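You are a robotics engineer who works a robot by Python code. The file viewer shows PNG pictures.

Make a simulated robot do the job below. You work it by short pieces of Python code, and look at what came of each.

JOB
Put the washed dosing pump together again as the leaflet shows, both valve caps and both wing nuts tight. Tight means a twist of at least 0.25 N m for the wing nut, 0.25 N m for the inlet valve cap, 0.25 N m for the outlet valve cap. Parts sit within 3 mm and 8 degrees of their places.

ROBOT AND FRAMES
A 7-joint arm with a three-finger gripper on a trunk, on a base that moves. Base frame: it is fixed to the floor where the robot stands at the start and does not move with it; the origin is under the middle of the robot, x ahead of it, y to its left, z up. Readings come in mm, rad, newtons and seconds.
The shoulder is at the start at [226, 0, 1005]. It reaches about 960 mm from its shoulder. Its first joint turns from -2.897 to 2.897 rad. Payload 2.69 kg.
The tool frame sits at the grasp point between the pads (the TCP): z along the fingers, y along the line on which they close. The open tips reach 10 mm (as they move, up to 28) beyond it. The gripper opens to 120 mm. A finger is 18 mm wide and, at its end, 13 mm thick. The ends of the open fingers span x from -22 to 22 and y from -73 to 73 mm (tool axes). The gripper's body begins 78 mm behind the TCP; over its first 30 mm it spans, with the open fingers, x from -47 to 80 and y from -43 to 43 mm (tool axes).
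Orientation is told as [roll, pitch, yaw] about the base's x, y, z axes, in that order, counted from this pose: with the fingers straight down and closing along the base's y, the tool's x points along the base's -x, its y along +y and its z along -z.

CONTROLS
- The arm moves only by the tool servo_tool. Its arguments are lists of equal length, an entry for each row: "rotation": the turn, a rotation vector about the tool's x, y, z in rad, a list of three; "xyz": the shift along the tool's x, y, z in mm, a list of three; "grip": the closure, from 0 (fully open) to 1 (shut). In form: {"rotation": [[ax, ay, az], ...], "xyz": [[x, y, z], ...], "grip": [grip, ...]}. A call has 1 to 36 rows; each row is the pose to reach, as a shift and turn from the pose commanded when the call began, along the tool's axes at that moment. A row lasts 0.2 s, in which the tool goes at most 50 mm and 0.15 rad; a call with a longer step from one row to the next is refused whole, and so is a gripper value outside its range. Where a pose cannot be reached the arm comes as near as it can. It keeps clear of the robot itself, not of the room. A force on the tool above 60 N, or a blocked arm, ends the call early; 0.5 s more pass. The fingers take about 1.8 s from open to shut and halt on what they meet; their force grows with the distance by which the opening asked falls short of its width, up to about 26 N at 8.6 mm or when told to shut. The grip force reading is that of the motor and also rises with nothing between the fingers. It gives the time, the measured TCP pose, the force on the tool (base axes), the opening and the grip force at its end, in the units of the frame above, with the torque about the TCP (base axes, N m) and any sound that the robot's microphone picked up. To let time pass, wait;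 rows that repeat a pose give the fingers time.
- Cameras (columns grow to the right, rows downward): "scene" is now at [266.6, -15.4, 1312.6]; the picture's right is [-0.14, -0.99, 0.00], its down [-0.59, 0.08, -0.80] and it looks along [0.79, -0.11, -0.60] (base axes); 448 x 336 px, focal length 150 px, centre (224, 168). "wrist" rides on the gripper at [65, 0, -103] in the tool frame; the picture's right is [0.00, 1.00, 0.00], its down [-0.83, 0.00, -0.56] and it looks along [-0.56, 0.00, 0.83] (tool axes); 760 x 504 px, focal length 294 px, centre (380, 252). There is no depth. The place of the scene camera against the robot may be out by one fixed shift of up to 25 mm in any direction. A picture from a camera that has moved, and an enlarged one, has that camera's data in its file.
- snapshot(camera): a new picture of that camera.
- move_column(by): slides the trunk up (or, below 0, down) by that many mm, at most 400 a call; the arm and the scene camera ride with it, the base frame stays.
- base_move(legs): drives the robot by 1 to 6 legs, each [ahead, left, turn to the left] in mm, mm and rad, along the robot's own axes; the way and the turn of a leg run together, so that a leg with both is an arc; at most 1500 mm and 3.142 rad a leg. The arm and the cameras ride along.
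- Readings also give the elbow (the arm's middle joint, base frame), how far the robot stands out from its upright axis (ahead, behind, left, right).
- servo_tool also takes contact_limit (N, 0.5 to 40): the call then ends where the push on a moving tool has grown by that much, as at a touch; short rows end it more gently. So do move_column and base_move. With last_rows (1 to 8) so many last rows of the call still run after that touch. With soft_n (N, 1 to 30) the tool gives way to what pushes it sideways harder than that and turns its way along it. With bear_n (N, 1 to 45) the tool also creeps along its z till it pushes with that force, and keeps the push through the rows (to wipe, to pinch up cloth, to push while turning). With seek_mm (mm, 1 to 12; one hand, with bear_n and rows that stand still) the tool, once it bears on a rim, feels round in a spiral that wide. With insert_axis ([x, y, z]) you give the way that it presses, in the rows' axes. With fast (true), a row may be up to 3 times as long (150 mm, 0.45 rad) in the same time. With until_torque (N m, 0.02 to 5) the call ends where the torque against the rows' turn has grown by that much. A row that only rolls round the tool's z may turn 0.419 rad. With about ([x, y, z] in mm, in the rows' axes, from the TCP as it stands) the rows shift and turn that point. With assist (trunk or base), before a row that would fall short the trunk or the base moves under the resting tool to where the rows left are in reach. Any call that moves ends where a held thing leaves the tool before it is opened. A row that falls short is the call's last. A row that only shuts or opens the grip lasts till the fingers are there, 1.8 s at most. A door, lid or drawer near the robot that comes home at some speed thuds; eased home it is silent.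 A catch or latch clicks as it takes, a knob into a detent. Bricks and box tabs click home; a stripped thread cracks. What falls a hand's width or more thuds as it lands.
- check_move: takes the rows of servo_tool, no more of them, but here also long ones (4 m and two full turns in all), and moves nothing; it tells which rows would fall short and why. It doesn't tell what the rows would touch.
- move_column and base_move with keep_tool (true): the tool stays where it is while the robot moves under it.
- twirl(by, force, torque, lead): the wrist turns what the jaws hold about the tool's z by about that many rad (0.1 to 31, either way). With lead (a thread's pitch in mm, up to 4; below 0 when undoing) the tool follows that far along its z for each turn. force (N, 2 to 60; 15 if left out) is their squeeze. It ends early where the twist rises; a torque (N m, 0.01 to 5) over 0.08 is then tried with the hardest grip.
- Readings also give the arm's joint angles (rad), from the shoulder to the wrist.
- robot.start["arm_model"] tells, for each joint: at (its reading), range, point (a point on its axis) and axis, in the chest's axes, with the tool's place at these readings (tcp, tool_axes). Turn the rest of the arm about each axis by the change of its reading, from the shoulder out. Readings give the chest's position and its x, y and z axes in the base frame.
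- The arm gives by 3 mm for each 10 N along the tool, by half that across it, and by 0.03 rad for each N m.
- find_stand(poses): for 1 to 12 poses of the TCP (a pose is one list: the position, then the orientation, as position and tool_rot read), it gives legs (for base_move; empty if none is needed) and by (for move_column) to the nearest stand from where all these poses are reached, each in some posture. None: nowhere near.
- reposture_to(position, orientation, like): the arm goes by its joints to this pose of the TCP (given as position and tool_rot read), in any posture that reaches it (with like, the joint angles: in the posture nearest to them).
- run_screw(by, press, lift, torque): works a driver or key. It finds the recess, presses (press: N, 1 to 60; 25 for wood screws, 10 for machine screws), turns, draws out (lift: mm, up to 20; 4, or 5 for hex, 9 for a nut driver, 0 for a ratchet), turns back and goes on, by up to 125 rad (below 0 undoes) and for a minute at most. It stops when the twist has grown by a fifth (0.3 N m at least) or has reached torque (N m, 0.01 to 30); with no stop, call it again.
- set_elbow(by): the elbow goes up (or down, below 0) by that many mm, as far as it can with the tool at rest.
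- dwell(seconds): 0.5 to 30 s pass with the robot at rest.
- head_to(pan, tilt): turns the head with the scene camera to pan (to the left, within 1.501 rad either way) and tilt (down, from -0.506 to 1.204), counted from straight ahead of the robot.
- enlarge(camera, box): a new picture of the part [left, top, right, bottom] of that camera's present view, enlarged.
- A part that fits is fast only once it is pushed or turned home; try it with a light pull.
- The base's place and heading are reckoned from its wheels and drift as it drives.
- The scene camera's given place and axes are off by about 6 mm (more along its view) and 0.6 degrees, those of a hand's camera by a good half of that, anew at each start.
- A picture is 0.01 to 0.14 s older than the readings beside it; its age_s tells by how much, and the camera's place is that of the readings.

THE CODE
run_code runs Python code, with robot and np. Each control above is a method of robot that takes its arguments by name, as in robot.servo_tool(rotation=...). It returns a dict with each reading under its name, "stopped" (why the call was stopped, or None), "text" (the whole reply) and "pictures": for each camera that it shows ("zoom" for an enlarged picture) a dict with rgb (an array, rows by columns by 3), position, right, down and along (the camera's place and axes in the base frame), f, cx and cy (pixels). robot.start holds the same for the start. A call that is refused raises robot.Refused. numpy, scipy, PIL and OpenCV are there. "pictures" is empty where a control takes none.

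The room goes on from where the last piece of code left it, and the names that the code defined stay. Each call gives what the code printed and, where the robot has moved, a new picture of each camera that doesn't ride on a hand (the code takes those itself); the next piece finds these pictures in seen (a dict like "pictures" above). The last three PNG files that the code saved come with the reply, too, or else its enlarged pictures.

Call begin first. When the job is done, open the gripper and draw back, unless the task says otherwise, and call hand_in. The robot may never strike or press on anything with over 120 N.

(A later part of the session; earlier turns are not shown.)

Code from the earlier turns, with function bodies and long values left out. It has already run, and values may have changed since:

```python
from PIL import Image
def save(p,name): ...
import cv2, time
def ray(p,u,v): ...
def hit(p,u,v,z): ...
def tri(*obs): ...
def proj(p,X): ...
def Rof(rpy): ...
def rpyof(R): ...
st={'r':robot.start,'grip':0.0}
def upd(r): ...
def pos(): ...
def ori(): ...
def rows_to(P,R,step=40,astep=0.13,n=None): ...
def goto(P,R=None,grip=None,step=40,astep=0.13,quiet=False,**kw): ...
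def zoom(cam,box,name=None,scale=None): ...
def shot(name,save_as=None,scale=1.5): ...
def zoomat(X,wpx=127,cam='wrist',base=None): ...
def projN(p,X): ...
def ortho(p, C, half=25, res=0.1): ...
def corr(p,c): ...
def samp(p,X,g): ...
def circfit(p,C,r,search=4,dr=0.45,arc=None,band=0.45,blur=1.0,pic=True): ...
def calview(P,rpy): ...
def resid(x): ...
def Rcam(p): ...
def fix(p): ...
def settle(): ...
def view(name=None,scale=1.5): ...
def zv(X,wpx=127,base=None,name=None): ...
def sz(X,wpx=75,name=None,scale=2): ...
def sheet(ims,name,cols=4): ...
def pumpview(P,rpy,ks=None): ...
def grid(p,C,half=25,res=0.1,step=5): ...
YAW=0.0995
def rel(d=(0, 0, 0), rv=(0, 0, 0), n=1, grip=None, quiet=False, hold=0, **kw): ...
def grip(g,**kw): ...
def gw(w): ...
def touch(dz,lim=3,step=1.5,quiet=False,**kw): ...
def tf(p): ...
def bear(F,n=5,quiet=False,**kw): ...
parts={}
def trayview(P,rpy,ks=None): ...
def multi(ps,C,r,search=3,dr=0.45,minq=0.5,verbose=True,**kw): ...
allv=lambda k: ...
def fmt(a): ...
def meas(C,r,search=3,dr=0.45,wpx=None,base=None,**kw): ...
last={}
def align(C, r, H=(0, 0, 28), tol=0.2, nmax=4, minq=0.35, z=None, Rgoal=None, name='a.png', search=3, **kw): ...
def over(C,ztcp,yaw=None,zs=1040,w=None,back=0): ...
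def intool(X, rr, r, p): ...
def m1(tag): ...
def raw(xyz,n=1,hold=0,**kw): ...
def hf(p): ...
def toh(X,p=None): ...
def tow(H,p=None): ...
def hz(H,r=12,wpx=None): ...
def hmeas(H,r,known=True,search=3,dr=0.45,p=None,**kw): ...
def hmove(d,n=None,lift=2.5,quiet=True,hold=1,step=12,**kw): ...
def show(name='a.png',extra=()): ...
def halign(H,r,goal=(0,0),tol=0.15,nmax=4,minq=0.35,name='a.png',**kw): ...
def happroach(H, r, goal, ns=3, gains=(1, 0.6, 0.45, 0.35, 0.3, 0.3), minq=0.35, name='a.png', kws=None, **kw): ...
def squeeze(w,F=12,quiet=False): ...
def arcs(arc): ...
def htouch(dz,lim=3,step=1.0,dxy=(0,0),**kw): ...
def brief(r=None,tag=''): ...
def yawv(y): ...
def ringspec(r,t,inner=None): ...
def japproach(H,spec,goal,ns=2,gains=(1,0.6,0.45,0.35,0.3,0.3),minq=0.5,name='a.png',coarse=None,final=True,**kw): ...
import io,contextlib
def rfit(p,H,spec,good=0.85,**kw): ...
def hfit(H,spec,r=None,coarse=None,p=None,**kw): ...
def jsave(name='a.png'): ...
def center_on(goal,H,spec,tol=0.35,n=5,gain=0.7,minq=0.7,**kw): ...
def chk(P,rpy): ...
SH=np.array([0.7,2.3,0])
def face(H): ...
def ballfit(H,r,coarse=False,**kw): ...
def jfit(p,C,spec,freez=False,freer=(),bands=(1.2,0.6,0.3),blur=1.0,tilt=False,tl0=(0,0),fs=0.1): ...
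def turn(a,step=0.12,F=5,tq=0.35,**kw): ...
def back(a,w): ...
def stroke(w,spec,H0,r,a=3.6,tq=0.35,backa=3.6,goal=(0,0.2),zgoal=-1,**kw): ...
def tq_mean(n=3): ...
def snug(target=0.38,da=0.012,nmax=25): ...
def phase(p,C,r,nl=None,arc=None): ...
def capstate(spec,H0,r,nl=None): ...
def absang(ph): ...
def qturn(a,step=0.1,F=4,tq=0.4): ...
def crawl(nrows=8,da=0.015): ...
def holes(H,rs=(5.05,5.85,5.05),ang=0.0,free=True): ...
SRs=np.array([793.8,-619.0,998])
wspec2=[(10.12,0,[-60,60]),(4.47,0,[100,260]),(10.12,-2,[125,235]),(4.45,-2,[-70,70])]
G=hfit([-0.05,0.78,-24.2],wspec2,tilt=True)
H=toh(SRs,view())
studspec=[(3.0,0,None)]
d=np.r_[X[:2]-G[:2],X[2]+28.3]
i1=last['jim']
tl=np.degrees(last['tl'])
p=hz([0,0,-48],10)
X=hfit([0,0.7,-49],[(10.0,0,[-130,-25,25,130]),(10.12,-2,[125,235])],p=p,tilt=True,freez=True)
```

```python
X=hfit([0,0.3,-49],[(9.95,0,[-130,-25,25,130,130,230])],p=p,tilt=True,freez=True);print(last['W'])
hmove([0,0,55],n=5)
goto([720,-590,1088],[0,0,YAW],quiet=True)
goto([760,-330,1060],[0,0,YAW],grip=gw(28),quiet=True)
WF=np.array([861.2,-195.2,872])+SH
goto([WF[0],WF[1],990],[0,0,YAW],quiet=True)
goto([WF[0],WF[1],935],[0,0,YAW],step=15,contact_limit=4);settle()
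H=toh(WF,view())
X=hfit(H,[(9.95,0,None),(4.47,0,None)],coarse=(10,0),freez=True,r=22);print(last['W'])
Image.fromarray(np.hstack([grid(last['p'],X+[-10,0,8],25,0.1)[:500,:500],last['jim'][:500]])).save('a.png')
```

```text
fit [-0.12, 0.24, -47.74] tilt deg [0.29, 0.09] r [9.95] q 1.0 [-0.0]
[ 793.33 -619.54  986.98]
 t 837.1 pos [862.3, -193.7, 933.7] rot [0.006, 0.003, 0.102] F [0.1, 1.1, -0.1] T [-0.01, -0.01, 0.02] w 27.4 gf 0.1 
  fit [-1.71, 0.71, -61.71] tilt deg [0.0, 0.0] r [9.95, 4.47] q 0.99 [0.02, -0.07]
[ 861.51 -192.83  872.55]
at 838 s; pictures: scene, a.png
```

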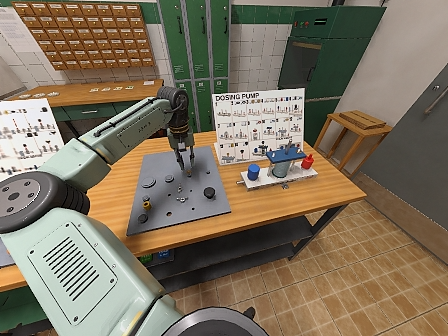

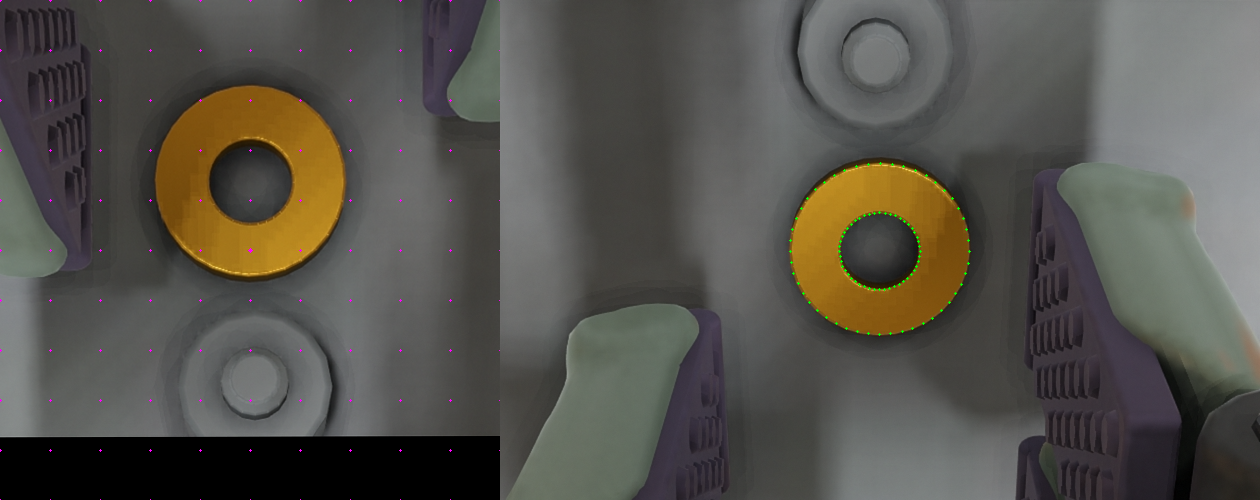

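```python
WF=last['W']
goto([WF[0],WF[1],925],[0,0,YAW-0.25],grip=gw(25),quiet=True);grip(gw(25),quiet=True);settle()
H=toh(WF,view())
wspec=[(9.95,0,[-70,70,110,250]),(4.42,0,None)]
X=japproach(H,wspec,[0,0.5,-28.3],ns=2,freez=True,name=None)
e=(X[:2]-[0,0.5])*0.5
htouch(4.5,2.0,step=0.7,dxy=e)
bear(1.5,5)
X=hfit([0,0.5,-25.8],wspec,freez=True)
squeeze(19,12)
X=hfit([0,0.7,-25.8],wspec,freez=True,tilt=True)
hmove([0,0,16],n=8,quiet=False)
G=hfit([0,0.7,-25.8],wspec2,tilt=True);jsave()
```

```text
fit [-1.2, -0.41, -52.69] tilt deg [0.0, 0.0] r [9.95, 4.42] q 1.0 [0.02, -0.05]
  fit [-0.1, -0.03, -40.83] tilt deg [0.0, 0.0] r [9.95, 4.42] q 1.0 [0.03, -0.07]
  fit [0.88, 1.29, -28.61] tilt deg [0.0, 0.0] r [9.95, 4.42] q 1.0 [0.03, -0.07]
  world [861.5, -193.36, 873.17] tcp [859.9, -195.0, 902.2]
 t 842.3 pos [860.0, -193.5, 900.5] rot [-0.002, 0.0, -0.155] F [-0.1, -0.3, -0.1] T [-0.03, 0.0, -0.02] w 24.4 gf 0.1 STOP:stopped in row 5: the force on the tool changed by as much as was asked
 t 843.4 pos [860.0, -193.5, 900.4] rot [-0.002, -0.001, -0.153] F [-0.5, -0.1, 2.4] T [0.1, 0.02, -0.01] w 24.4 gf 0.1 
    mean force: [0.08, 0.11, 1.37]
  fit [0.23, 0.94, -27.03] tilt deg [0.0, 0.0] r [9.95, 4.42] q 1.0 [0.03, -0.07]
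 t 844.2 pos [860.2, -192.7, 900.7] rot [-0.001, -0.002, -0.151] F [0.4, 2.1, 4.1] T [0.05, -0.01, 0.01] w 14.9 gf 2.1 
    mean force: [0.51, 1.44, 3.93]
  fit [1.01, -0.68, -28.92] tilt deg [7.5, -0.55] r [9.95, 4.42] q 0.91 [0.02, -0.05]
 t 846.3 pos [860.3, -193.9, 915.6] rot [-0.002, -0.001, -0.153] F [-0.4, -0.7, -0.3] T [-0.02, 0.02, -0.02] w 14.3 gf 0.0 
  fit [-0.49, 0.71, -25.8] tilt deg [-0.12, 6.74] r [10.12, 4.47, 10.12, 4.45] q 0.41 [0.03, 0.0, 0.02, -0.04]
at 846 s; pictures: scene, a.png
```

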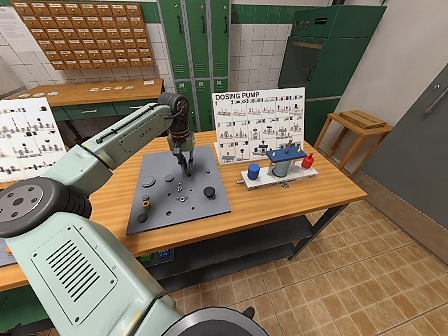

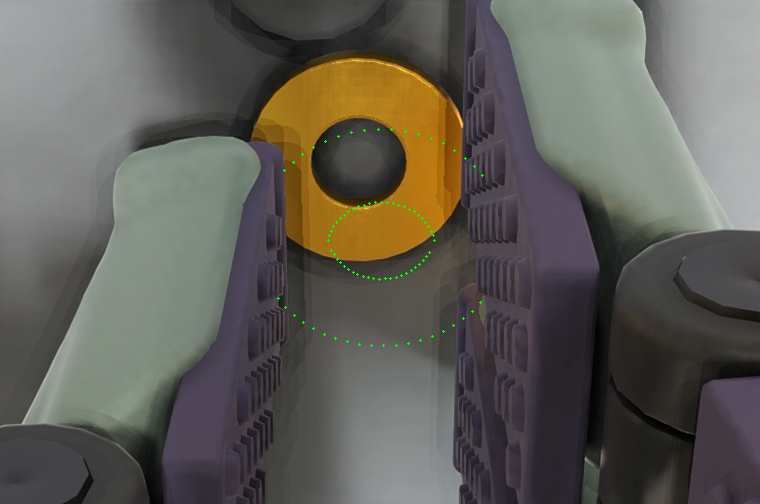

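```python
grip(gw(24),quiet=True)
X=hfit([0.3,-1,-42],wspec,coarse=(10,0),freez=True,tilt=True);print(last['W'])
X=japproach(X,wspec,[0,0.5,-29.5],ns=2,freez=True,name=None)
e=(X[:2]-[0,0.5])*0.5
htouch(5.5,2.0,step=0.7,dxy=e)
bear(4,8);settle();brief()
X=hfit([0,0.5,-26.5],wspec,freez=True);print(last['W'],last['p']['TP']);jsave()
z=sz(pos()+[0,0,-26],30,'b.png',2)
```

```text
fit [-0.54, -1.45, -42.62] tilt deg [0.16, -0.2] r [9.95, 4.42] q 1.0 [0.03, -0.07]
[ 860.19 -194.93  873.  ]
  fit [-0.6, -1.45, -42.48] tilt deg [0.0, 0.0] r [9.95, 4.42] q 1.0 [0.02, -0.07]
  fit [0.34, 0.71, -36.11] tilt deg [0.0, 0.0] r [9.95, 4.42] q 1.0 [0.03, -0.07]
  fit [0.07, 0.5, -30.06] tilt deg [0.0, 0.0] r [9.95, 4.42] q 1.0 [0.03, -0.07]
  world [860.45, -195.49, 873.05] tcp [860.1, -196.0, 902.9]
 t 850.0 pos [860.4, -194.9, 901.2] rot [-0.002, -0.001, -0.153] F [-0.1, 0.5, 0.1] T [0.03, 0.0, -0.03] w 23.6 gf 0.0 STOP:stopped in row 7: the force on the tool changed by as much as was asked
 t 851.8 pos [860.3, -194.9, 901.1] rot [-0.001, -0.002, -0.153] F [0.6, 0.0, 4.6] T [0.07, 0.01, 0.01] w 23.6 gf 0.1 
    mean force: [0.03, 0.06, 3.7]
 t 852.3 pos [860.3, -194.9, 901.1] rot [-0.001, -0.002, -0.153] F [0.9, 0.6, 4.3] T [0.06, 0.05, 0.01] w 23.6 gf 0.1 
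    mean force: [0.24, -0.17, 3.95]
  fit [-0.06, 0.26, -26.99] tilt deg [0.0, 0.0] r [9.95, 4.42] q 1.0 [0.03, -0.07]
[ 859.9  -195.21  873.51] [ 859.89 -195.46  900.5 ]
at 852 s; pictures: scene, a.png, b.png
```

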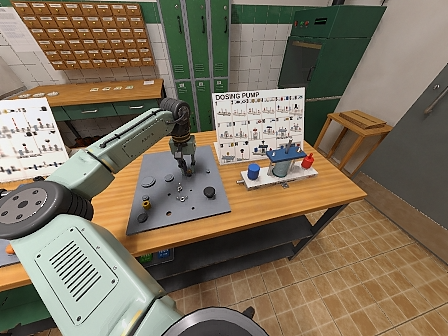

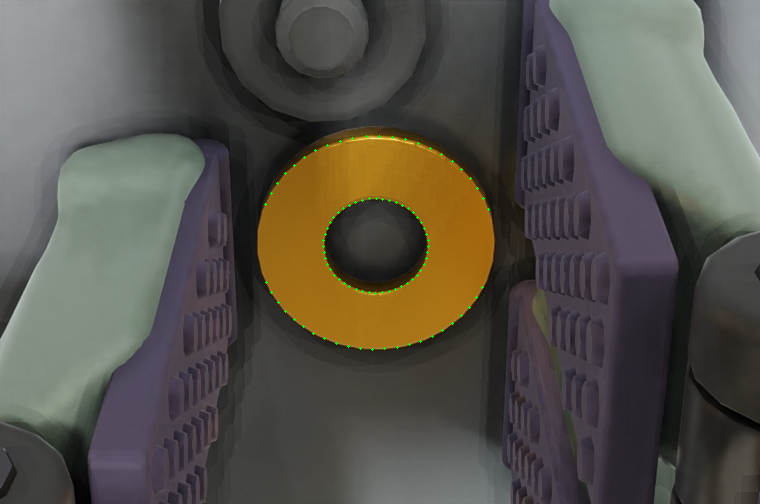

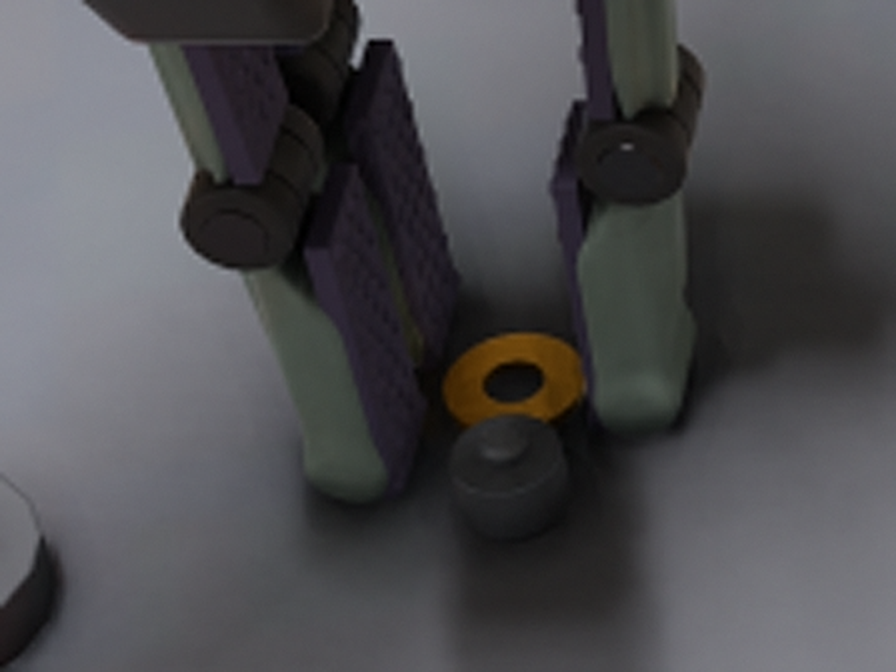

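```python
grip(gw(17.6),n=2)
settle();brief()
X=hfit([0,0.5,-26.5],wspec,freez=True,tilt=True);jsave()
```

```text
t 853.7 pos [859.9, -194.9, 901.1] rot [0.0, -0.006, -0.156] F [1.0, 0.6, 6.3] T [0.08, -0.02, 0.01] w 17.5 gf 0.0 
    mean force: [0.23, -0.41, 5.23]
 t 854.2 pos [859.9, -195.0, 901.1] rot [0.0, -0.006, -0.156] F [1.2, 0.0, 6.2] T [0.1, 0.0, 0.01] w 17.5 gf 0.1 
    mean force: [0.77, 0.7, 6.89]
  fit [0.41, 1.24, -28.57] tilt deg [-0.73, -0.64] r [9.95, 4.42] q 0.94 [0.03, -0.05]
at 854 s; pictures: scene, a.png
```

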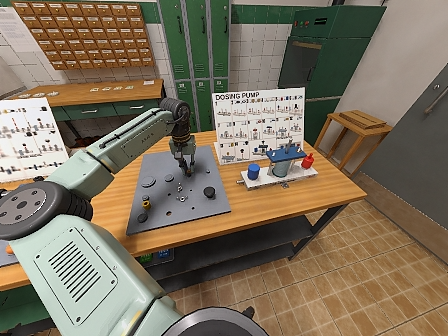

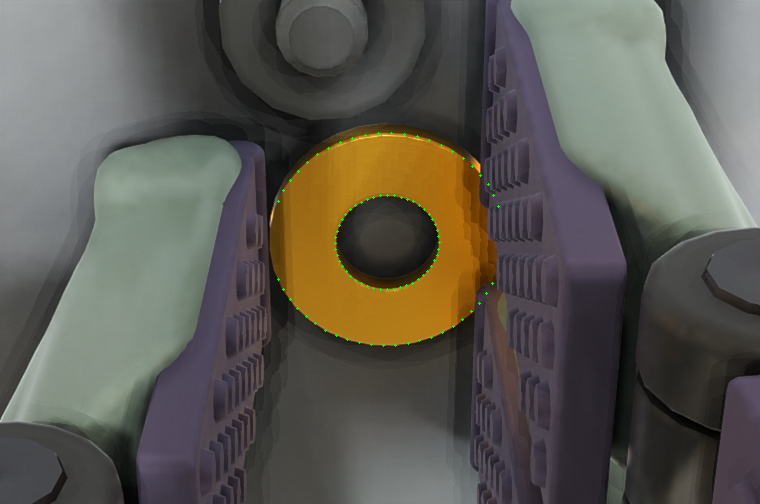

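```python
hmove([0,0,5],n=2);grip(gw(23),quiet=True)
X=hfit([0.3,1,-31],wspec,coarse=(10,0),freez=True,tilt=True);print(last['W'])
X=center_on([0,0.7],X,wspec,tol=0.4,freez=True)
htouch(6,2.0,step=0.7)
bear(3,8);settle();brief()
X=hfit([0,0.5,-27],wspec,freez=True)
grip(gw(18.9),n=2)
settle();brief()
X=hfit([0,0.5,-27],wspec,freez=True,tilt=True);jsave()
```

```text
fit [0.06, 2.19, -30.12] tilt deg [0.1, 0.01] r [9.95, 4.42] q 0.97 [0.03, -0.07]
[ 860.09 -194.    872.57]
  fit [0.07, 2.18, -30.13] tilt deg [0.0, 0.0] r [9.95, 4.42] q 0.97 [0.03, -0.07]
  fit [0.05, 0.31, -30.1] tilt deg [0.0, 0.0] r [9.95, 4.42] q 1.0 [0.03, -0.07]
 t 858.3 pos [860.3, -194.2, 899.9] rot [-0.003, -0.003, -0.156] F [-0.3, -0.5, 0.7] T [0.01, 0.0, 0.01] w 22.8 gf 0.1 STOP:stopped in row 8: the force on the tool changed by as much as was asked
 t 860.1 pos [860.3, -194.2, 899.8] rot [-0.001, -0.003, -0.156] F [0.1, 0.5, 3.1] T [0.07, 0.06, 0.04] w 22.5 gf 0.1 
    mean force: [0.42, 0.21, 2.97]
 t 860.6 pos [860.3, -194.2, 899.8] rot [-0.001, -0.003, -0.156] F [0.2, 0.3, 2.2] T [0.03, 0.02, -0.04] w 22.5 gf 0.0 
    mean force: [0.42, -0.04, 2.35]
  fit [0.16, 0.29, -27.08] tilt deg [0.0, 0.0] r [9.95, 4.42] q 1.0 [0.02, -0.08]
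 t 861.5 pos [860.2, -194.3, 899.7] rot [-0.001, -0.003, -0.156] F [-0.4, 0.3, 2.7] T [0.02, -0.01, 0.0] w 18.4 gf 0.0 
    mean force: [0.13, -0.22, 2.31]
 t 862.0 pos [860.2, -194.3, 899.7] rot [-0.001, -0.003, -0.156] F [0.8, 0.1, 3.0] T [0.01, 0.01, -0.02] w 18.4 gf 0.0 
    mean force: [0.27, 0.08, 2.36]
  fit [0.63, 0.78, -27.6] tilt deg [-0.4, -0.64] r [9.95, 4.42] q 0.95 [0.03, -0.05]
at 862 s; pictures: scene, a.png
```

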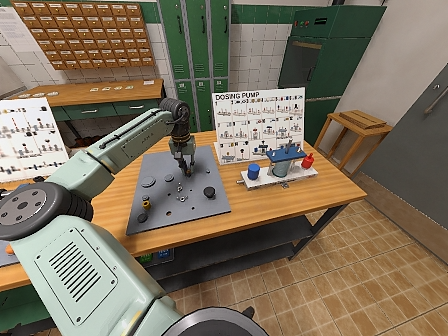

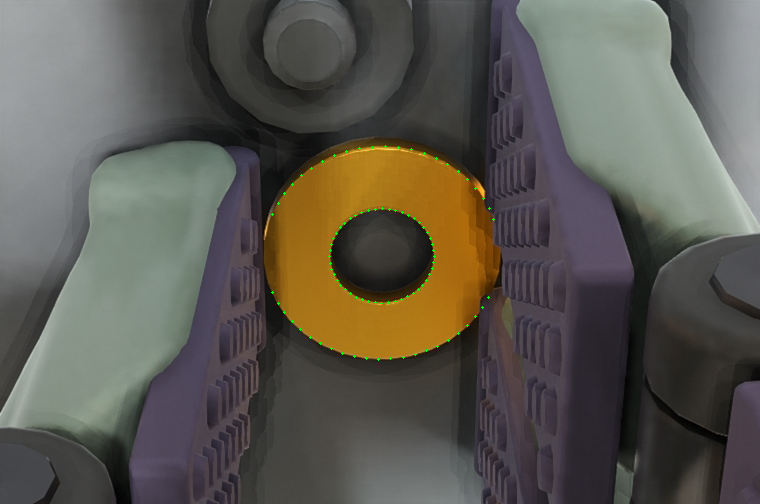

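```python
hmove([0,0,6],n=6,quiet=False)
X=hfit([0.3,0.7,-29],wspec,coarse=(10,0),freez=True,tilt=True);print(last['W']);jsave()
```

```text
t 863.4 pos [860.2, -193.1, 905.2] rot [-0.001, -0.003, -0.156] F [-0.2, -0.5, -0.1] T [0.03, 0.02, -0.02] w 18.4 gf 0.1 
  fit [0.52, 0.73, -31.98] tilt deg [0.09, -0.37] r [9.95, 4.42] q 0.97 [0.02, -0.06]
[ 860.67 -192.99  873.18]
at 863 s; pictures: scene, a.png
```

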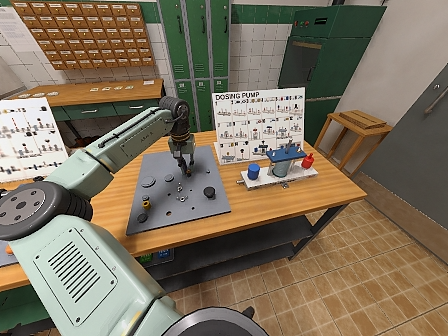

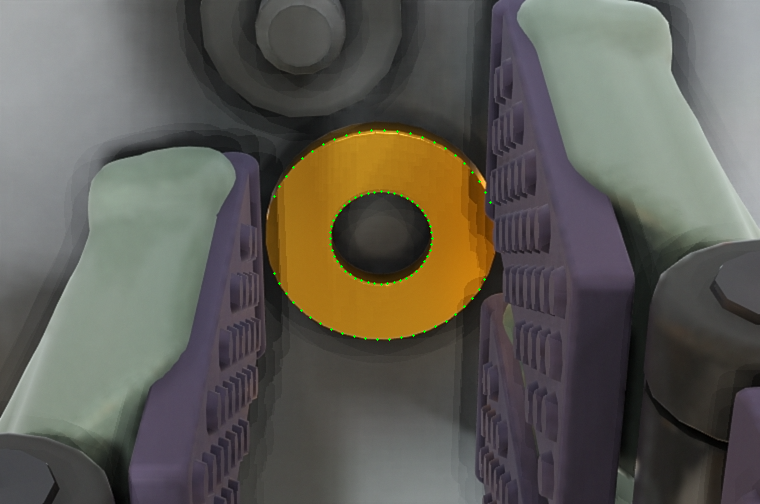

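```python
def trypinch(wc,pre,w0=23):
    global X
    grip(gw(w0),quiet=True)
    X=hfit([0.3,0.7,-32],wspec,coarse=(10,0),freez=True);print(last['W'])
    X=center_on([0,0.75],X,wspec,tol=0.45,freez=True)
    htouch(8,2.0,step=0.7)
    bear(pre,10,quiet=True);settle();brief()
    X=hfit([0,0.5,-27],wspec,freez=True)
    grip(gw(wc),n=2)
    settle();brief()
    X=hfit([0,0.5,-27],wspec,freez=True,tilt=True);i1=last['jim']
    hmove([0,0,6+pre*0.3],n=8,quiet=False)
    X=hfit([0.3,0.7,-29],wspec,coarse=(10,0),freez=True,tilt=True);print(last['W']);sheet([i1,last['jim']],'a.png')
trypinch(18.3,6)
```

```text
fit [-0.3, 0.69, -31.71] tilt deg [0.0, 0.0] r [9.95, 4.42] q 0.99 [0.03, -0.07]
[ 860.79 -192.78  873.6 ]
  fit [-0.32, 0.69, -31.69] tilt deg [0.0, 0.0] r [9.95, 4.42] q 1.0 [0.03, -0.07]
 t 866.4 pos [861.3, -194.9, 900.1] rot [-0.001, -0.003, -0.156] F [0.5, 0.1, -0.2] T [-0.01, 0.0, 0.01] w 22.5 gf 0.0 STOP:stopped in row 9: the force on the tool changed by as much as was asked
 t 869.2 pos [861.3, -195.0, 900.0] rot [0.002, -0.003, -0.154] F [1.3, 1.2, 6.2] T [0.05, 0.07, 0.01] w 22.5 gf 0.1 
    mean force: [0.55, -0.01, 6.57]
  fit [-0.13, 1.32, -27.08] tilt deg [0.0, 0.0] r [9.95, 4.42] q 0.98 [0.03, -0.07]
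 t 869.9 pos [861.1, -195.2, 900.0] rot [0.001, -0.005, -0.154] F [-1.1, -0.1, 6.8] T [-0.07, 0.03, 0.01] w 18.2 gf 0.1 
    mean force: [-0.04, 0.11, 6.2]
 t 870.4 pos [861.1, -195.2, 900.0] rot [-0.001, -0.005, -0.155] F [-0.6, 0.5, 6.1] T [-0.07, 0.04, -0.01] w 18.2 gf 1.1 
    mean force: [0.24, -0.42, 6.33]
  fit [0.78, 0.51, -27.9] tilt deg [1.45, -0.87] r [9.95, 4.42] q 0.94 [0.03, -0.05]
 t 872.4 pos [860.2, -193.7, 904.4] rot [0.001, -0.004, -0.157] F [0.0, 0.6, 0.4] T [-0.02, -0.01, 0.0] w 17.7 gf 0.0 
  fit [0.67, -0.57, -32.81] tilt deg [0.06, -0.48] r [9.95, 4.42] q 0.95 [0.03, -0.06]
[ 860.97 -194.63  872.12]
at 872 s; pictures: scene, a.png
```

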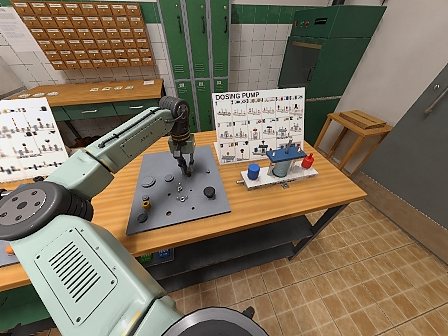

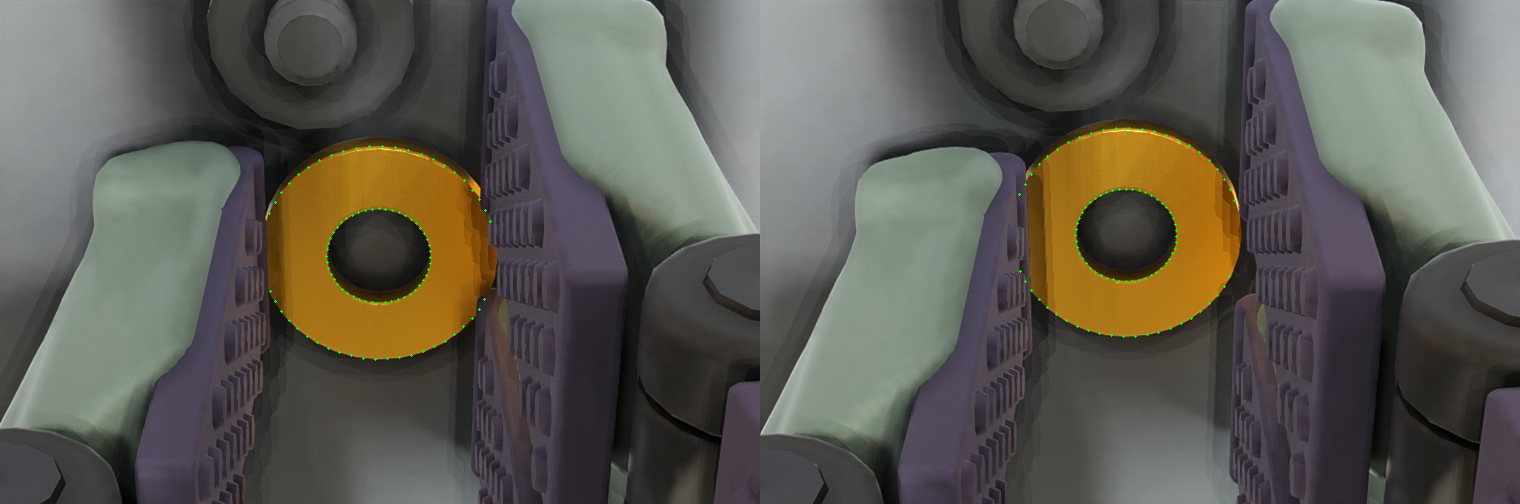

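```python
trypinch(15.5,18)
```

```text
fit [0.4, -0.13, -32.22] tilt deg [0.0, 0.0] r [9.95, 4.42] q 1.0 [0.03, -0.07]
[ 860.77 -194.51  872.66]
  fit [0.4, -0.13, -32.21] tilt deg [0.0, 0.0] r [9.95, 4.42] q 1.0 [0.03, -0.07]
  fit [-0.61, 0.31, -31.87] tilt deg [0.0, 0.0] r [9.95, 4.42] q 1.0 [0.02, -0.07]
  fit [0.36, 1.03, -32.02] tilt deg [0.0, 0.0] r [9.95, 4.42] q 0.98 [0.03, -0.07]
  fit [0.36, 0.86, -31.46] tilt deg [0.0, 0.0] r [9.95, 4.42] q 0.99 [0.03, -0.07]
 t 877.7 pos [860.2, -195.8, 899.8] rot [0.001, -0.004, -0.157] F [-0.1, -0.3, 0.4] T [0.01, 0.0, -0.04] w 22.7 gf 0.0 STOP:stopped in row 10: the force on the tool changed by as much as was asked
 t 880.4 pos [860.1, -195.9, 899.6] rot [0.001, -0.006, -0.157] F [1.5, 0.4, 17.9] T [0.02, 0.2, -0.02] w 22.7 gf 0.0 
    mean force: [0.67, 0.64, 17.93]
  fit [0.46, 0.86, -27.08] tilt deg [0.0, 0.0] r [9.95, 4.42] q 1.0 [0.03, -0.07]
 t 881.1 pos [860.3, -194.7, 901.3] rot [0.005, -0.012, -0.157] F [-0.1, 0.2, 19.1] T [0.02, 0.05, 0.03] w 15.1 gf 0.0 
    mean force: [-0.02, 0.1, 18.32]
 t 881.6 pos [860.3, -194.7, 901.4] rot [0.002, -0.013, -0.155] F [-0.8, 0.1, 19.4] T [0.0, 0.0, 0.04] w 15.1 gf 0.0 
    mean force: [-0.78, 0.28, 20.06]
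  fit [0.96, 0.8, -29.69] tilt deg [-0.36, -0.87] r [9.95, 4.42] q 0.9 [0.03, -0.05]
 t 883.5 pos [861.3, -194.5, 903.2] rot [0.002, -0.004, -0.156] F [0.1, 0.5, 0.5] T [-0.02, -0.02, -0.01] w 15.1 gf 0.0 
  fit [1.14, 0.31, -31.66] tilt deg [-0.18, -1.52] r [9.95, 4.42] q 0.9 [0.03, -0.04]
[ 862.01 -194.52  871.7 ]
at 884 s; pictures: scene, a.png
```

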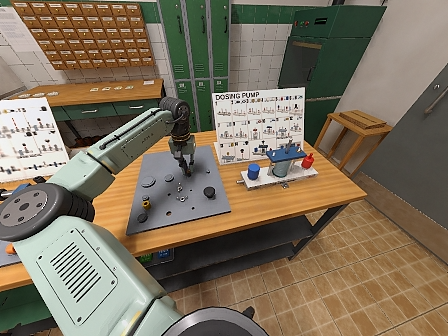

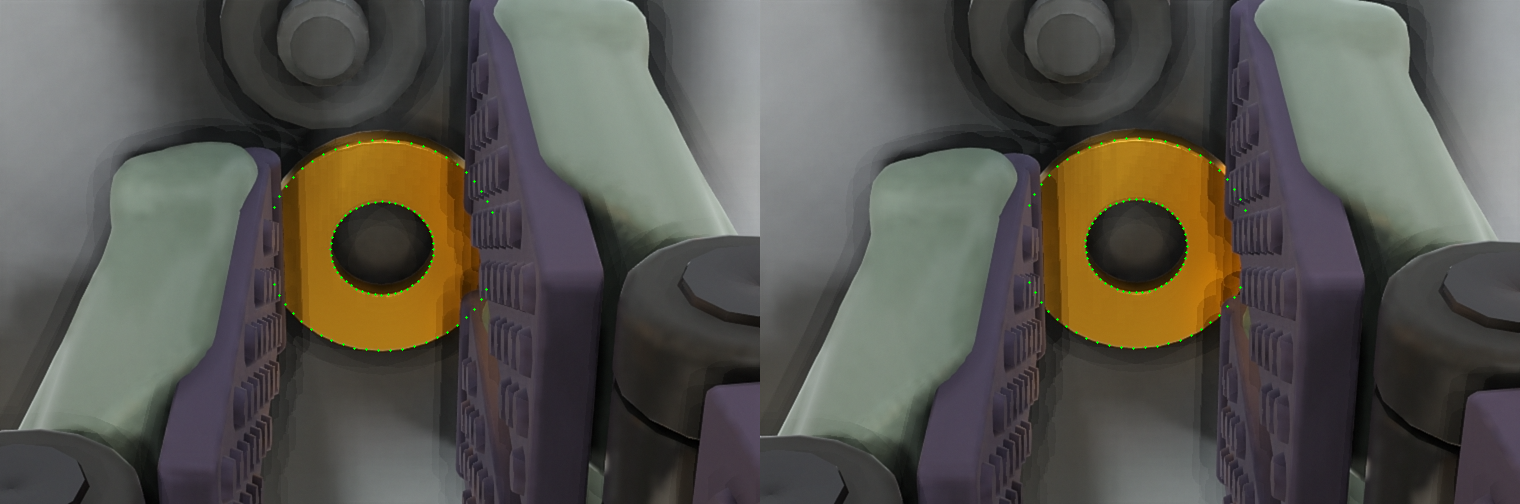

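```python
hmove([0,0,22],n=3);grip(gw(44),quiet=True)
X=hfit([0.8,0.3,-53.5],wspec,coarse=(10,0),freez=True,r=24);print(last['W'])
Xp=circfit(last['p'],X+[-22.5,-5,8],7.6,search=3,dr=0.4);print(Xp[:3],Xp[0]-X)
Xg=circfit(last['p'],X+[-22.5,-5,10],2.8,search=3,dr=0.6);print(Xg[:3],Xg[0]-X)
Image.fromarray(np.hstack([Xp[3],Xg[3],cv2.resize(last['jim'],(603,400))])).save('a.png')
```

```text
fit [0.01, 0.14, -52.31] tilt deg [0.0, 0.0] r [9.95, 4.42] q 1.0 [0.03, -0.05]
[ 859.65 -194.12  873.26]
(array([-21.87,  -4.92, -44.31]), np.float64(7.5729181764382), np.float64(0.8854166666666666)) [-21.88  -5.06   8.  ]
(array([-21.87,  -4.87, -42.31]), np.float64(3.3613166961738403), np.float64(1.0)) [-21.87  -5.01  10.  ]
at 885 s; pictures: scene, a.png
```

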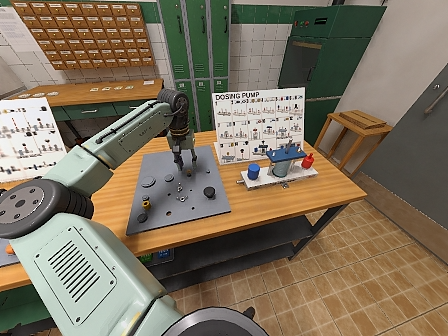

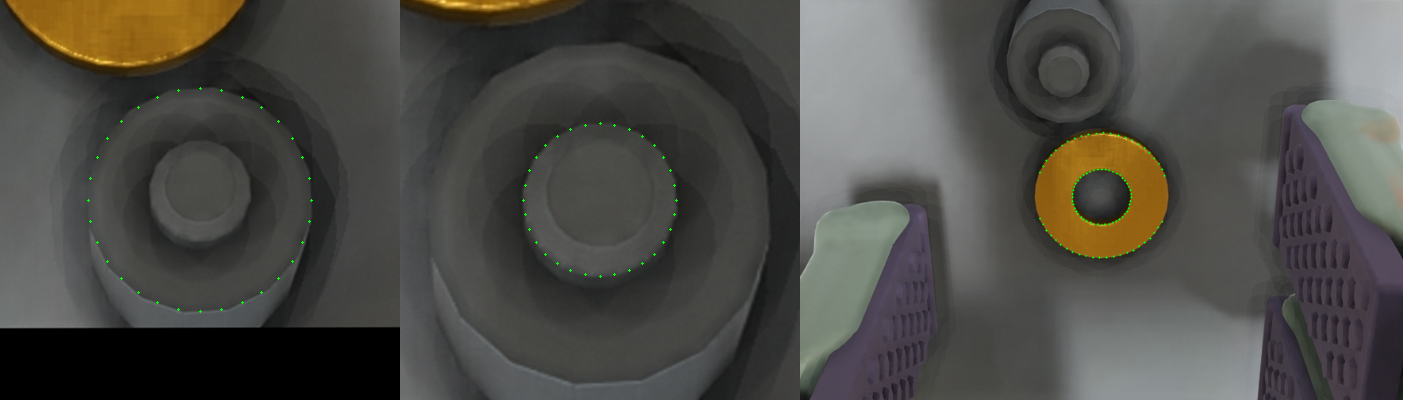

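```python
wsp=[(9.95,0,[-70,200]),(4.42,0,None)]
def q(f,*a,**k):
    with contextlib.redirect_stdout(io.StringIO()): return f(*a,**k)
wcur=st['r']['gripper_width'];print(wcur)
cur=X.copy()
for dl in (3.8,3.0,2.2,1.6,1.0,0.6):
    goal=np.array([21.87,-wcur/2+7.55-dl+5.04,-38.5])
    hmove(cur-goal)
    cur=q(hfit,goal,wsp,freez=True)
    r=q(htouch,6,1.8,step=0.7)
    q(bear,2.0,6);settle()
    Xc=q(hfit,[cur[0],cur[1],-35],wsp,freez=True)
    print('inset',round(-wcur/2-(Xc[1]-5.04-7.55),2),'washer z',round(Xc[2],2),'x',round(Xc[0],2),'q',round(float(last['jq']),2),st['r']['text'].split('mean force')[1][:22].strip(),bool(r['stopped']))
    hmove([0,0,5],n=2)
    cur=q(hfit,Xc+[0,0,-4],wsp,freez=True)
jsave()
```

```text
43.8
inset 3.28 washer z -37.35 x 22.22 q 1.0 : [0.21, 0.44, 2.6]
wr True
inset 3.27 washer z -37.33 x 21.34 q 1.0 : [0.18, 0.54, 2.96]
w True
inset 2.33 washer z -37.34 x 21.46 q 1.0 : [-0.25, 0.17, 2.66] True
inset 1.29 washer z -37.12 x 21.56 q 1.0 : [0.26, 0.21, 2.8]
wr True
inset 1.33 washer z -37.11 x 21.73 q 1.0 : [0.25, 0.09, 2.44]
w True
inset 0.21 washer z -31.41 x 21.86 q 0.99 : [-0.29, -0.66, 0.27] False
at 914 s; pictures: scene, a.png
```

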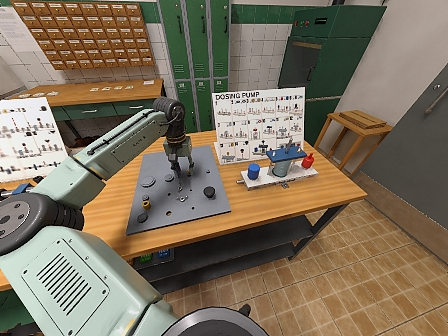

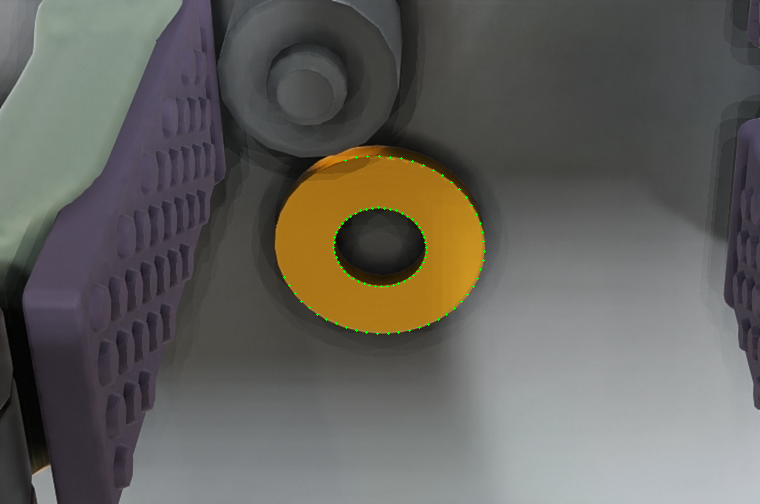

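```python
hmove([0,0,25],n=3)
goto([850,-190,1000],[0,0,YAW],quiet=True)
goto([760,-200,1040],[0,0,YAW],quiet=True)
r=upd(robot.base_move(legs=[[85,170,0]]));brief(r);print(r['robot x, y, heading'],r['stands out'])
upd(robot.head_to(pan=0.0,tilt=0.7))
CO=np.array([1016.5,27,871])
goto([CO[0]-15,CO[1]-10,1000],[0,0,YAW],grip=gw(60));settle()
v=view('a.png',1)
pc=zv(CO,150);Image.fromarray(grid(pc,CO,30,0.08)).save('b.png')
```

```text
t 918.7 pos [828.8, -15.8, 1039.2] rot [-0.008, 0.009, 0.098] F [-0.3, 0.7, 0.0] T [-0.05, 0.0, -0.03] w 44.0 gf 0.0 
[178.1, -101.1, 0.106] [709.0, 306.0, 342.0, 306.0]
 t 921.3 pos [1001.3, 17.0, 999.6] rot [0.001, 0.006, 0.097] F [-0.8, -0.1, 0.4] T [0.03, -0.02, 0.02] w 60.0 gf 0.0
at 922 s; pictures: scene, a.png, b.png
```

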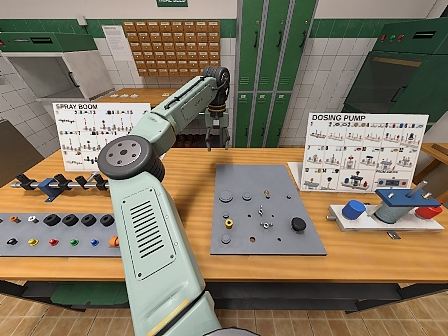

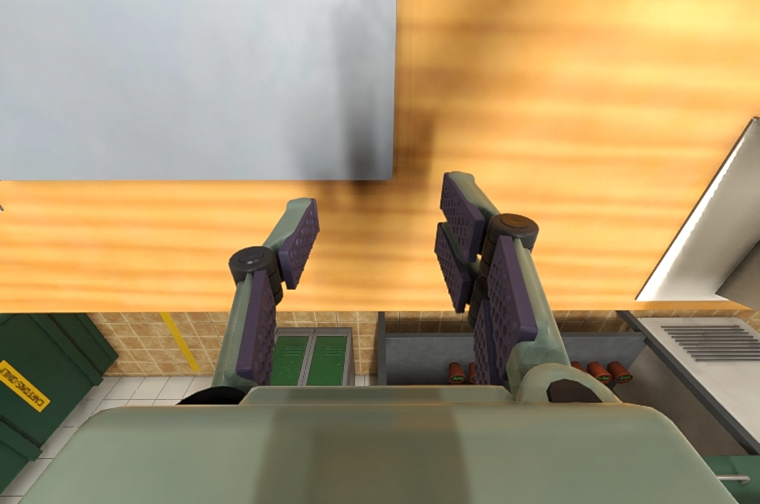

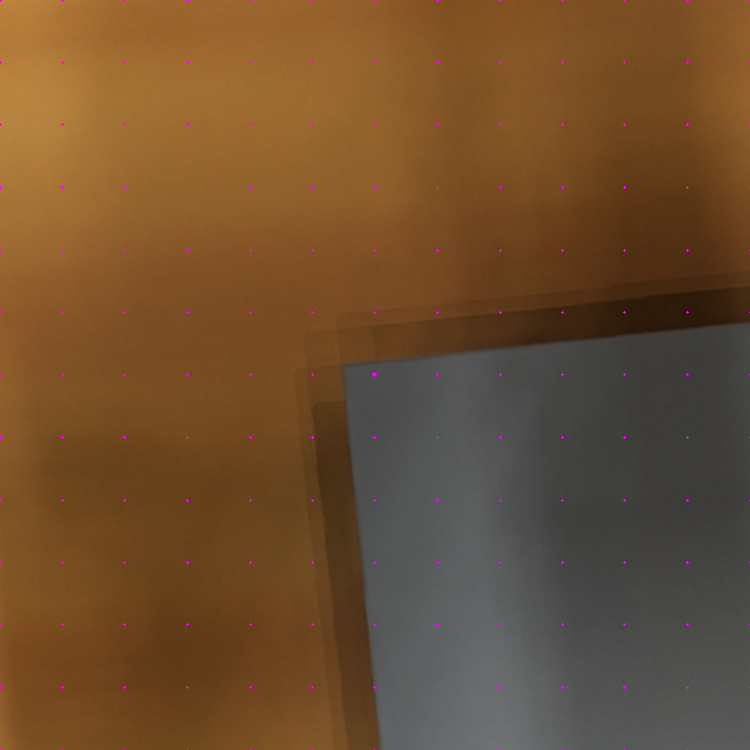

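```python
import inspect
print(pos(), ori())
print(wspec, wspec2, studspec, parts)
```

```text
[1001.1   17.1  999.7] [[-1.  -0.1  0. ]
 [-0.1  1.   0. ]
 [-0.  -0.  -1. ]]
[(9.95, 0, [-70, 70, 110, 250]), (4.42, 0, None)] [(10.12, 0, [-60, 60]), (4.47, 0, [100, 260]), (10.12, -2, [125, 235]), (4.45, -2, [-70, 70])] [(3.0, 0, None)] {'redring': array([ 830.02, -118.52,  887.03]), 'washF': array([ 861.04, -195.29,  873.25]), 'washP': array([ 845.6 , -278.  ,  882.73]), 'ballS': array([ 757.91, -205.45,  878.4 ]), 'seatS': array([ 750.41, -126.1 ,  882.84]), 'nut2': array([ 766.28, -165.39,  880.04]), 'plateC': array([ 984.04, -195.39,  882.95]), 'plateL': array([ 978.65, -144.05,  883.38]), 'redtip': array([ 906.48, -144.16,  934.03]), 'barrel': array([ 900.46, -253.26,  953.21]), 'spring': array([ 782.28, -259.78,  915.3 ]), 'ballL': array([ 678.15, -212.92,  881.  ]), 'blue': array([ 679.31, -119.36,  922.  ]), 'knob': array([ 720.78, -273.36,  900.  ]), 'nut1': array([ 715.26, -177.65,  884.  ]), 'yellow': array([706.26, -60.22, 892.96]), 'oL': array([899.28, -53.47, 874.39]), 'piston': array([965.12, -48.36, 888.  ]), 'oS': array([742.72, -46.36, 884.52]), 'teal': array([822.38, -38.82, 883.97])}
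at 922 s; pictures: none, as the robot has not moved
```

```python
p=view('a.png')
s=robot.snapshot(camera='scene')['pictures']['scene']
Image.fromarray(s['rgb']).resize((1344,1008),Image.LANCZOS).save('b.png')
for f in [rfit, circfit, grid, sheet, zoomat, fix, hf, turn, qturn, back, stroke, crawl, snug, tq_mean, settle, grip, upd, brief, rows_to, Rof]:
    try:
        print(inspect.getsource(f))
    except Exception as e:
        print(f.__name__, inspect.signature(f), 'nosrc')
```

```text
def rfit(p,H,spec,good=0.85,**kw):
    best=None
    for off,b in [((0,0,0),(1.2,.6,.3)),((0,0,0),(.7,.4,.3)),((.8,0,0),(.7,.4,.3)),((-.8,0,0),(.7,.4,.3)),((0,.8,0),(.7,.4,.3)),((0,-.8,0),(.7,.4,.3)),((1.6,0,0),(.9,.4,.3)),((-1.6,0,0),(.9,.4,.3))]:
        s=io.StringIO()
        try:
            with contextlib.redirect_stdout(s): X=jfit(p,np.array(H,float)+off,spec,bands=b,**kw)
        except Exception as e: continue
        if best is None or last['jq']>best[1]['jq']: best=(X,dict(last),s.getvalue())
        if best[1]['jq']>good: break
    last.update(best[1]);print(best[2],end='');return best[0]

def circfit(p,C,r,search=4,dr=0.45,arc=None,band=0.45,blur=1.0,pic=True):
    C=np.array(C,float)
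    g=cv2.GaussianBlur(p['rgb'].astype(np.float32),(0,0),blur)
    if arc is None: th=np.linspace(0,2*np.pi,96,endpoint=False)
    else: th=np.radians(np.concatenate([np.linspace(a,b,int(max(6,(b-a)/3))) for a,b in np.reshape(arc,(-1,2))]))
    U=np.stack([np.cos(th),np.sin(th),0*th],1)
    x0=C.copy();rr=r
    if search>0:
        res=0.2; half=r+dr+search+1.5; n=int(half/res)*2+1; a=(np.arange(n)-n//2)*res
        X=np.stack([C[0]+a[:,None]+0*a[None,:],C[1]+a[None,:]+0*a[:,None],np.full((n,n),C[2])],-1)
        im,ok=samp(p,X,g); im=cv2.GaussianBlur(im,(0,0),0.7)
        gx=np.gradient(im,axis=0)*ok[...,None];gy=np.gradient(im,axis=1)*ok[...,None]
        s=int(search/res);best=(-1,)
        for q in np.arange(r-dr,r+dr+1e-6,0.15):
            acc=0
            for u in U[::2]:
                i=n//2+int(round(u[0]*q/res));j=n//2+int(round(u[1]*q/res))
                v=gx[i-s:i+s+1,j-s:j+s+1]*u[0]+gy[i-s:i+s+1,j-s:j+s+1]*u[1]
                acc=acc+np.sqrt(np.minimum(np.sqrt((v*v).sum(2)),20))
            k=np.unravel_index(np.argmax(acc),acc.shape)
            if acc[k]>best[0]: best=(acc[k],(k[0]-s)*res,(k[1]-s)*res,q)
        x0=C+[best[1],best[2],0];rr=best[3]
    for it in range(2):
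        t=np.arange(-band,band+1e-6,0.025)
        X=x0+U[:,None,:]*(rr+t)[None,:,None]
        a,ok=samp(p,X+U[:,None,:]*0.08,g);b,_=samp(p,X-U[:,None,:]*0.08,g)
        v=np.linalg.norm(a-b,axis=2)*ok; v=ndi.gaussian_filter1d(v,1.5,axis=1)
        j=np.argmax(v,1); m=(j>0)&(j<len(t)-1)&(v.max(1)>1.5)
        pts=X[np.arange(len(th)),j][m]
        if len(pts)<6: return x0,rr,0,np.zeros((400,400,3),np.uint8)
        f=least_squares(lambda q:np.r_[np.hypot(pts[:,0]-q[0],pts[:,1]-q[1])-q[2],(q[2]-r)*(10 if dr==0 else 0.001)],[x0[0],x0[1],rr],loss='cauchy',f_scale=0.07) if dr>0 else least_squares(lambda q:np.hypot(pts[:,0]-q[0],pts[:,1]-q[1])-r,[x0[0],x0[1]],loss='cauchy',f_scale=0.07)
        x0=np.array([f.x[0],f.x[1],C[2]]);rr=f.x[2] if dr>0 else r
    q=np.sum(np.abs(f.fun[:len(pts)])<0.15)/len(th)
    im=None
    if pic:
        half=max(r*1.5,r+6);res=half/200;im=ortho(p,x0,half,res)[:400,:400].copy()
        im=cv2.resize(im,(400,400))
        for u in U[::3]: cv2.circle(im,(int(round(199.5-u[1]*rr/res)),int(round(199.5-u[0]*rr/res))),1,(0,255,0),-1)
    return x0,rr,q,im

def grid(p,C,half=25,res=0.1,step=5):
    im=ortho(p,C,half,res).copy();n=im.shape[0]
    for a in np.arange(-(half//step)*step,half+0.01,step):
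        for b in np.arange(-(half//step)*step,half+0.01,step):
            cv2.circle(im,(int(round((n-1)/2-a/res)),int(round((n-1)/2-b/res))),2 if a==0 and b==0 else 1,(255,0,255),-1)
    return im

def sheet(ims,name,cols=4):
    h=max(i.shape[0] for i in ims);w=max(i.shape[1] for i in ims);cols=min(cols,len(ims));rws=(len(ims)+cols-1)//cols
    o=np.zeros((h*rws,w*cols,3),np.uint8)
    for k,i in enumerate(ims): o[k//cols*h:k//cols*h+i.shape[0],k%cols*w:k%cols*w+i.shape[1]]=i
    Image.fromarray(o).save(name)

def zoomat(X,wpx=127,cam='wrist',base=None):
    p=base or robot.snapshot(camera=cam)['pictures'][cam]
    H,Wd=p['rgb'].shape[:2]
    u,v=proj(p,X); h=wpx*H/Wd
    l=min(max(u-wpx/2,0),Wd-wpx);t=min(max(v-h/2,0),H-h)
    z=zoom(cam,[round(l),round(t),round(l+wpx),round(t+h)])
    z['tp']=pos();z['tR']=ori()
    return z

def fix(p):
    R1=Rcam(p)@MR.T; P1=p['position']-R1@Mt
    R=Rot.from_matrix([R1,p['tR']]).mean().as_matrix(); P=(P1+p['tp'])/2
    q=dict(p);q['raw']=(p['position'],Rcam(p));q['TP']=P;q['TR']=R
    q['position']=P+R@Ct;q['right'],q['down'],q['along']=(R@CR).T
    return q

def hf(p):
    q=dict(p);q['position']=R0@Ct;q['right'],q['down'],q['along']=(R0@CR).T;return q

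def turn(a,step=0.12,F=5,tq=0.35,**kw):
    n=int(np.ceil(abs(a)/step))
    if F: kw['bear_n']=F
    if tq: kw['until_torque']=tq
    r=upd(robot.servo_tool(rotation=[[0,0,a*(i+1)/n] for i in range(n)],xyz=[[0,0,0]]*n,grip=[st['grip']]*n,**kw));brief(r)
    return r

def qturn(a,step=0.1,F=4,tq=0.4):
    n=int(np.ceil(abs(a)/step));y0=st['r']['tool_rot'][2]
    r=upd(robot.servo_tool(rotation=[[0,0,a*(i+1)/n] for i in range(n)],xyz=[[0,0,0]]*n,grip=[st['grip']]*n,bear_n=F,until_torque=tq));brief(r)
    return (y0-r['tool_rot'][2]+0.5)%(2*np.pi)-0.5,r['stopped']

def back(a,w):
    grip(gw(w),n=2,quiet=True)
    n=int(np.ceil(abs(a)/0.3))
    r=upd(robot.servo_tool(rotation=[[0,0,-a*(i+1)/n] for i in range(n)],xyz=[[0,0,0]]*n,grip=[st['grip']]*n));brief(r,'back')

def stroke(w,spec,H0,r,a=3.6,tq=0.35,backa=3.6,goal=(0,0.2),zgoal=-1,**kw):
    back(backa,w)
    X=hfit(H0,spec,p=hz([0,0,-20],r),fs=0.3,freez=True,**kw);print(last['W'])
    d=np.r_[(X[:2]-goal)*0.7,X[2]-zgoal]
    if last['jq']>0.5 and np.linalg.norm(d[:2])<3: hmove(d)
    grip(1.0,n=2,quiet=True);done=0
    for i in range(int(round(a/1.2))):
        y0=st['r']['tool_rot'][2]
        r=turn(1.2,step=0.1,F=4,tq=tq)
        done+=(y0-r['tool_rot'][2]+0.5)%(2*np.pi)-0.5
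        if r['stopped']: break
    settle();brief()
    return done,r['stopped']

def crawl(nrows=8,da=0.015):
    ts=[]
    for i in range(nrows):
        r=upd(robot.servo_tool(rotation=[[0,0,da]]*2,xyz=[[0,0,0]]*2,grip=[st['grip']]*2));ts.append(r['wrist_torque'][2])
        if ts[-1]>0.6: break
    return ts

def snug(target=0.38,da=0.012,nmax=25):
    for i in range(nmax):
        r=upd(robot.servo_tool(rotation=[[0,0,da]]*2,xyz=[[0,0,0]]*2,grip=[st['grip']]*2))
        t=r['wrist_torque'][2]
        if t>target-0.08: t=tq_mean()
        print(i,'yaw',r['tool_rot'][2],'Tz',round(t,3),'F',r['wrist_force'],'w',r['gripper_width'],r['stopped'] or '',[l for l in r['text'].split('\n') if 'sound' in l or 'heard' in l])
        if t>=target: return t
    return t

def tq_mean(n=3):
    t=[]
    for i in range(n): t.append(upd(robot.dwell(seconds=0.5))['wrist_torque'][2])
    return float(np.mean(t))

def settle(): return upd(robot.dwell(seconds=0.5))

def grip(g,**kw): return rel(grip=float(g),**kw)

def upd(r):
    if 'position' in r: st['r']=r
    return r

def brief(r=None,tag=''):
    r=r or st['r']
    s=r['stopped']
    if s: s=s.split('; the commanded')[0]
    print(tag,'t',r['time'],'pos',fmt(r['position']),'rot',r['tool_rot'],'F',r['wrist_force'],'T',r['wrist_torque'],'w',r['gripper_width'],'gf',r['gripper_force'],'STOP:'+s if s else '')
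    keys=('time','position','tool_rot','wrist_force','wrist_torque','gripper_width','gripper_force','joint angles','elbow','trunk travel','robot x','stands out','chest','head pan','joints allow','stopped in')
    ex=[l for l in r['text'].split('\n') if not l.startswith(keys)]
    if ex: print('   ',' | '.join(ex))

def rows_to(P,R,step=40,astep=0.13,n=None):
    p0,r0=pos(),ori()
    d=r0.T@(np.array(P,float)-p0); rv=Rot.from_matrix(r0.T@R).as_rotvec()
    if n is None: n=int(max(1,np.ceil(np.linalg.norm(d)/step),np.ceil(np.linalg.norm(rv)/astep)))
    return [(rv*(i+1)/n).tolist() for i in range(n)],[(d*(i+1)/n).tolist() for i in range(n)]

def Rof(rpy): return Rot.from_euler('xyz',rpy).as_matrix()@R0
at 922 s; pictures: a.png, b.png
```

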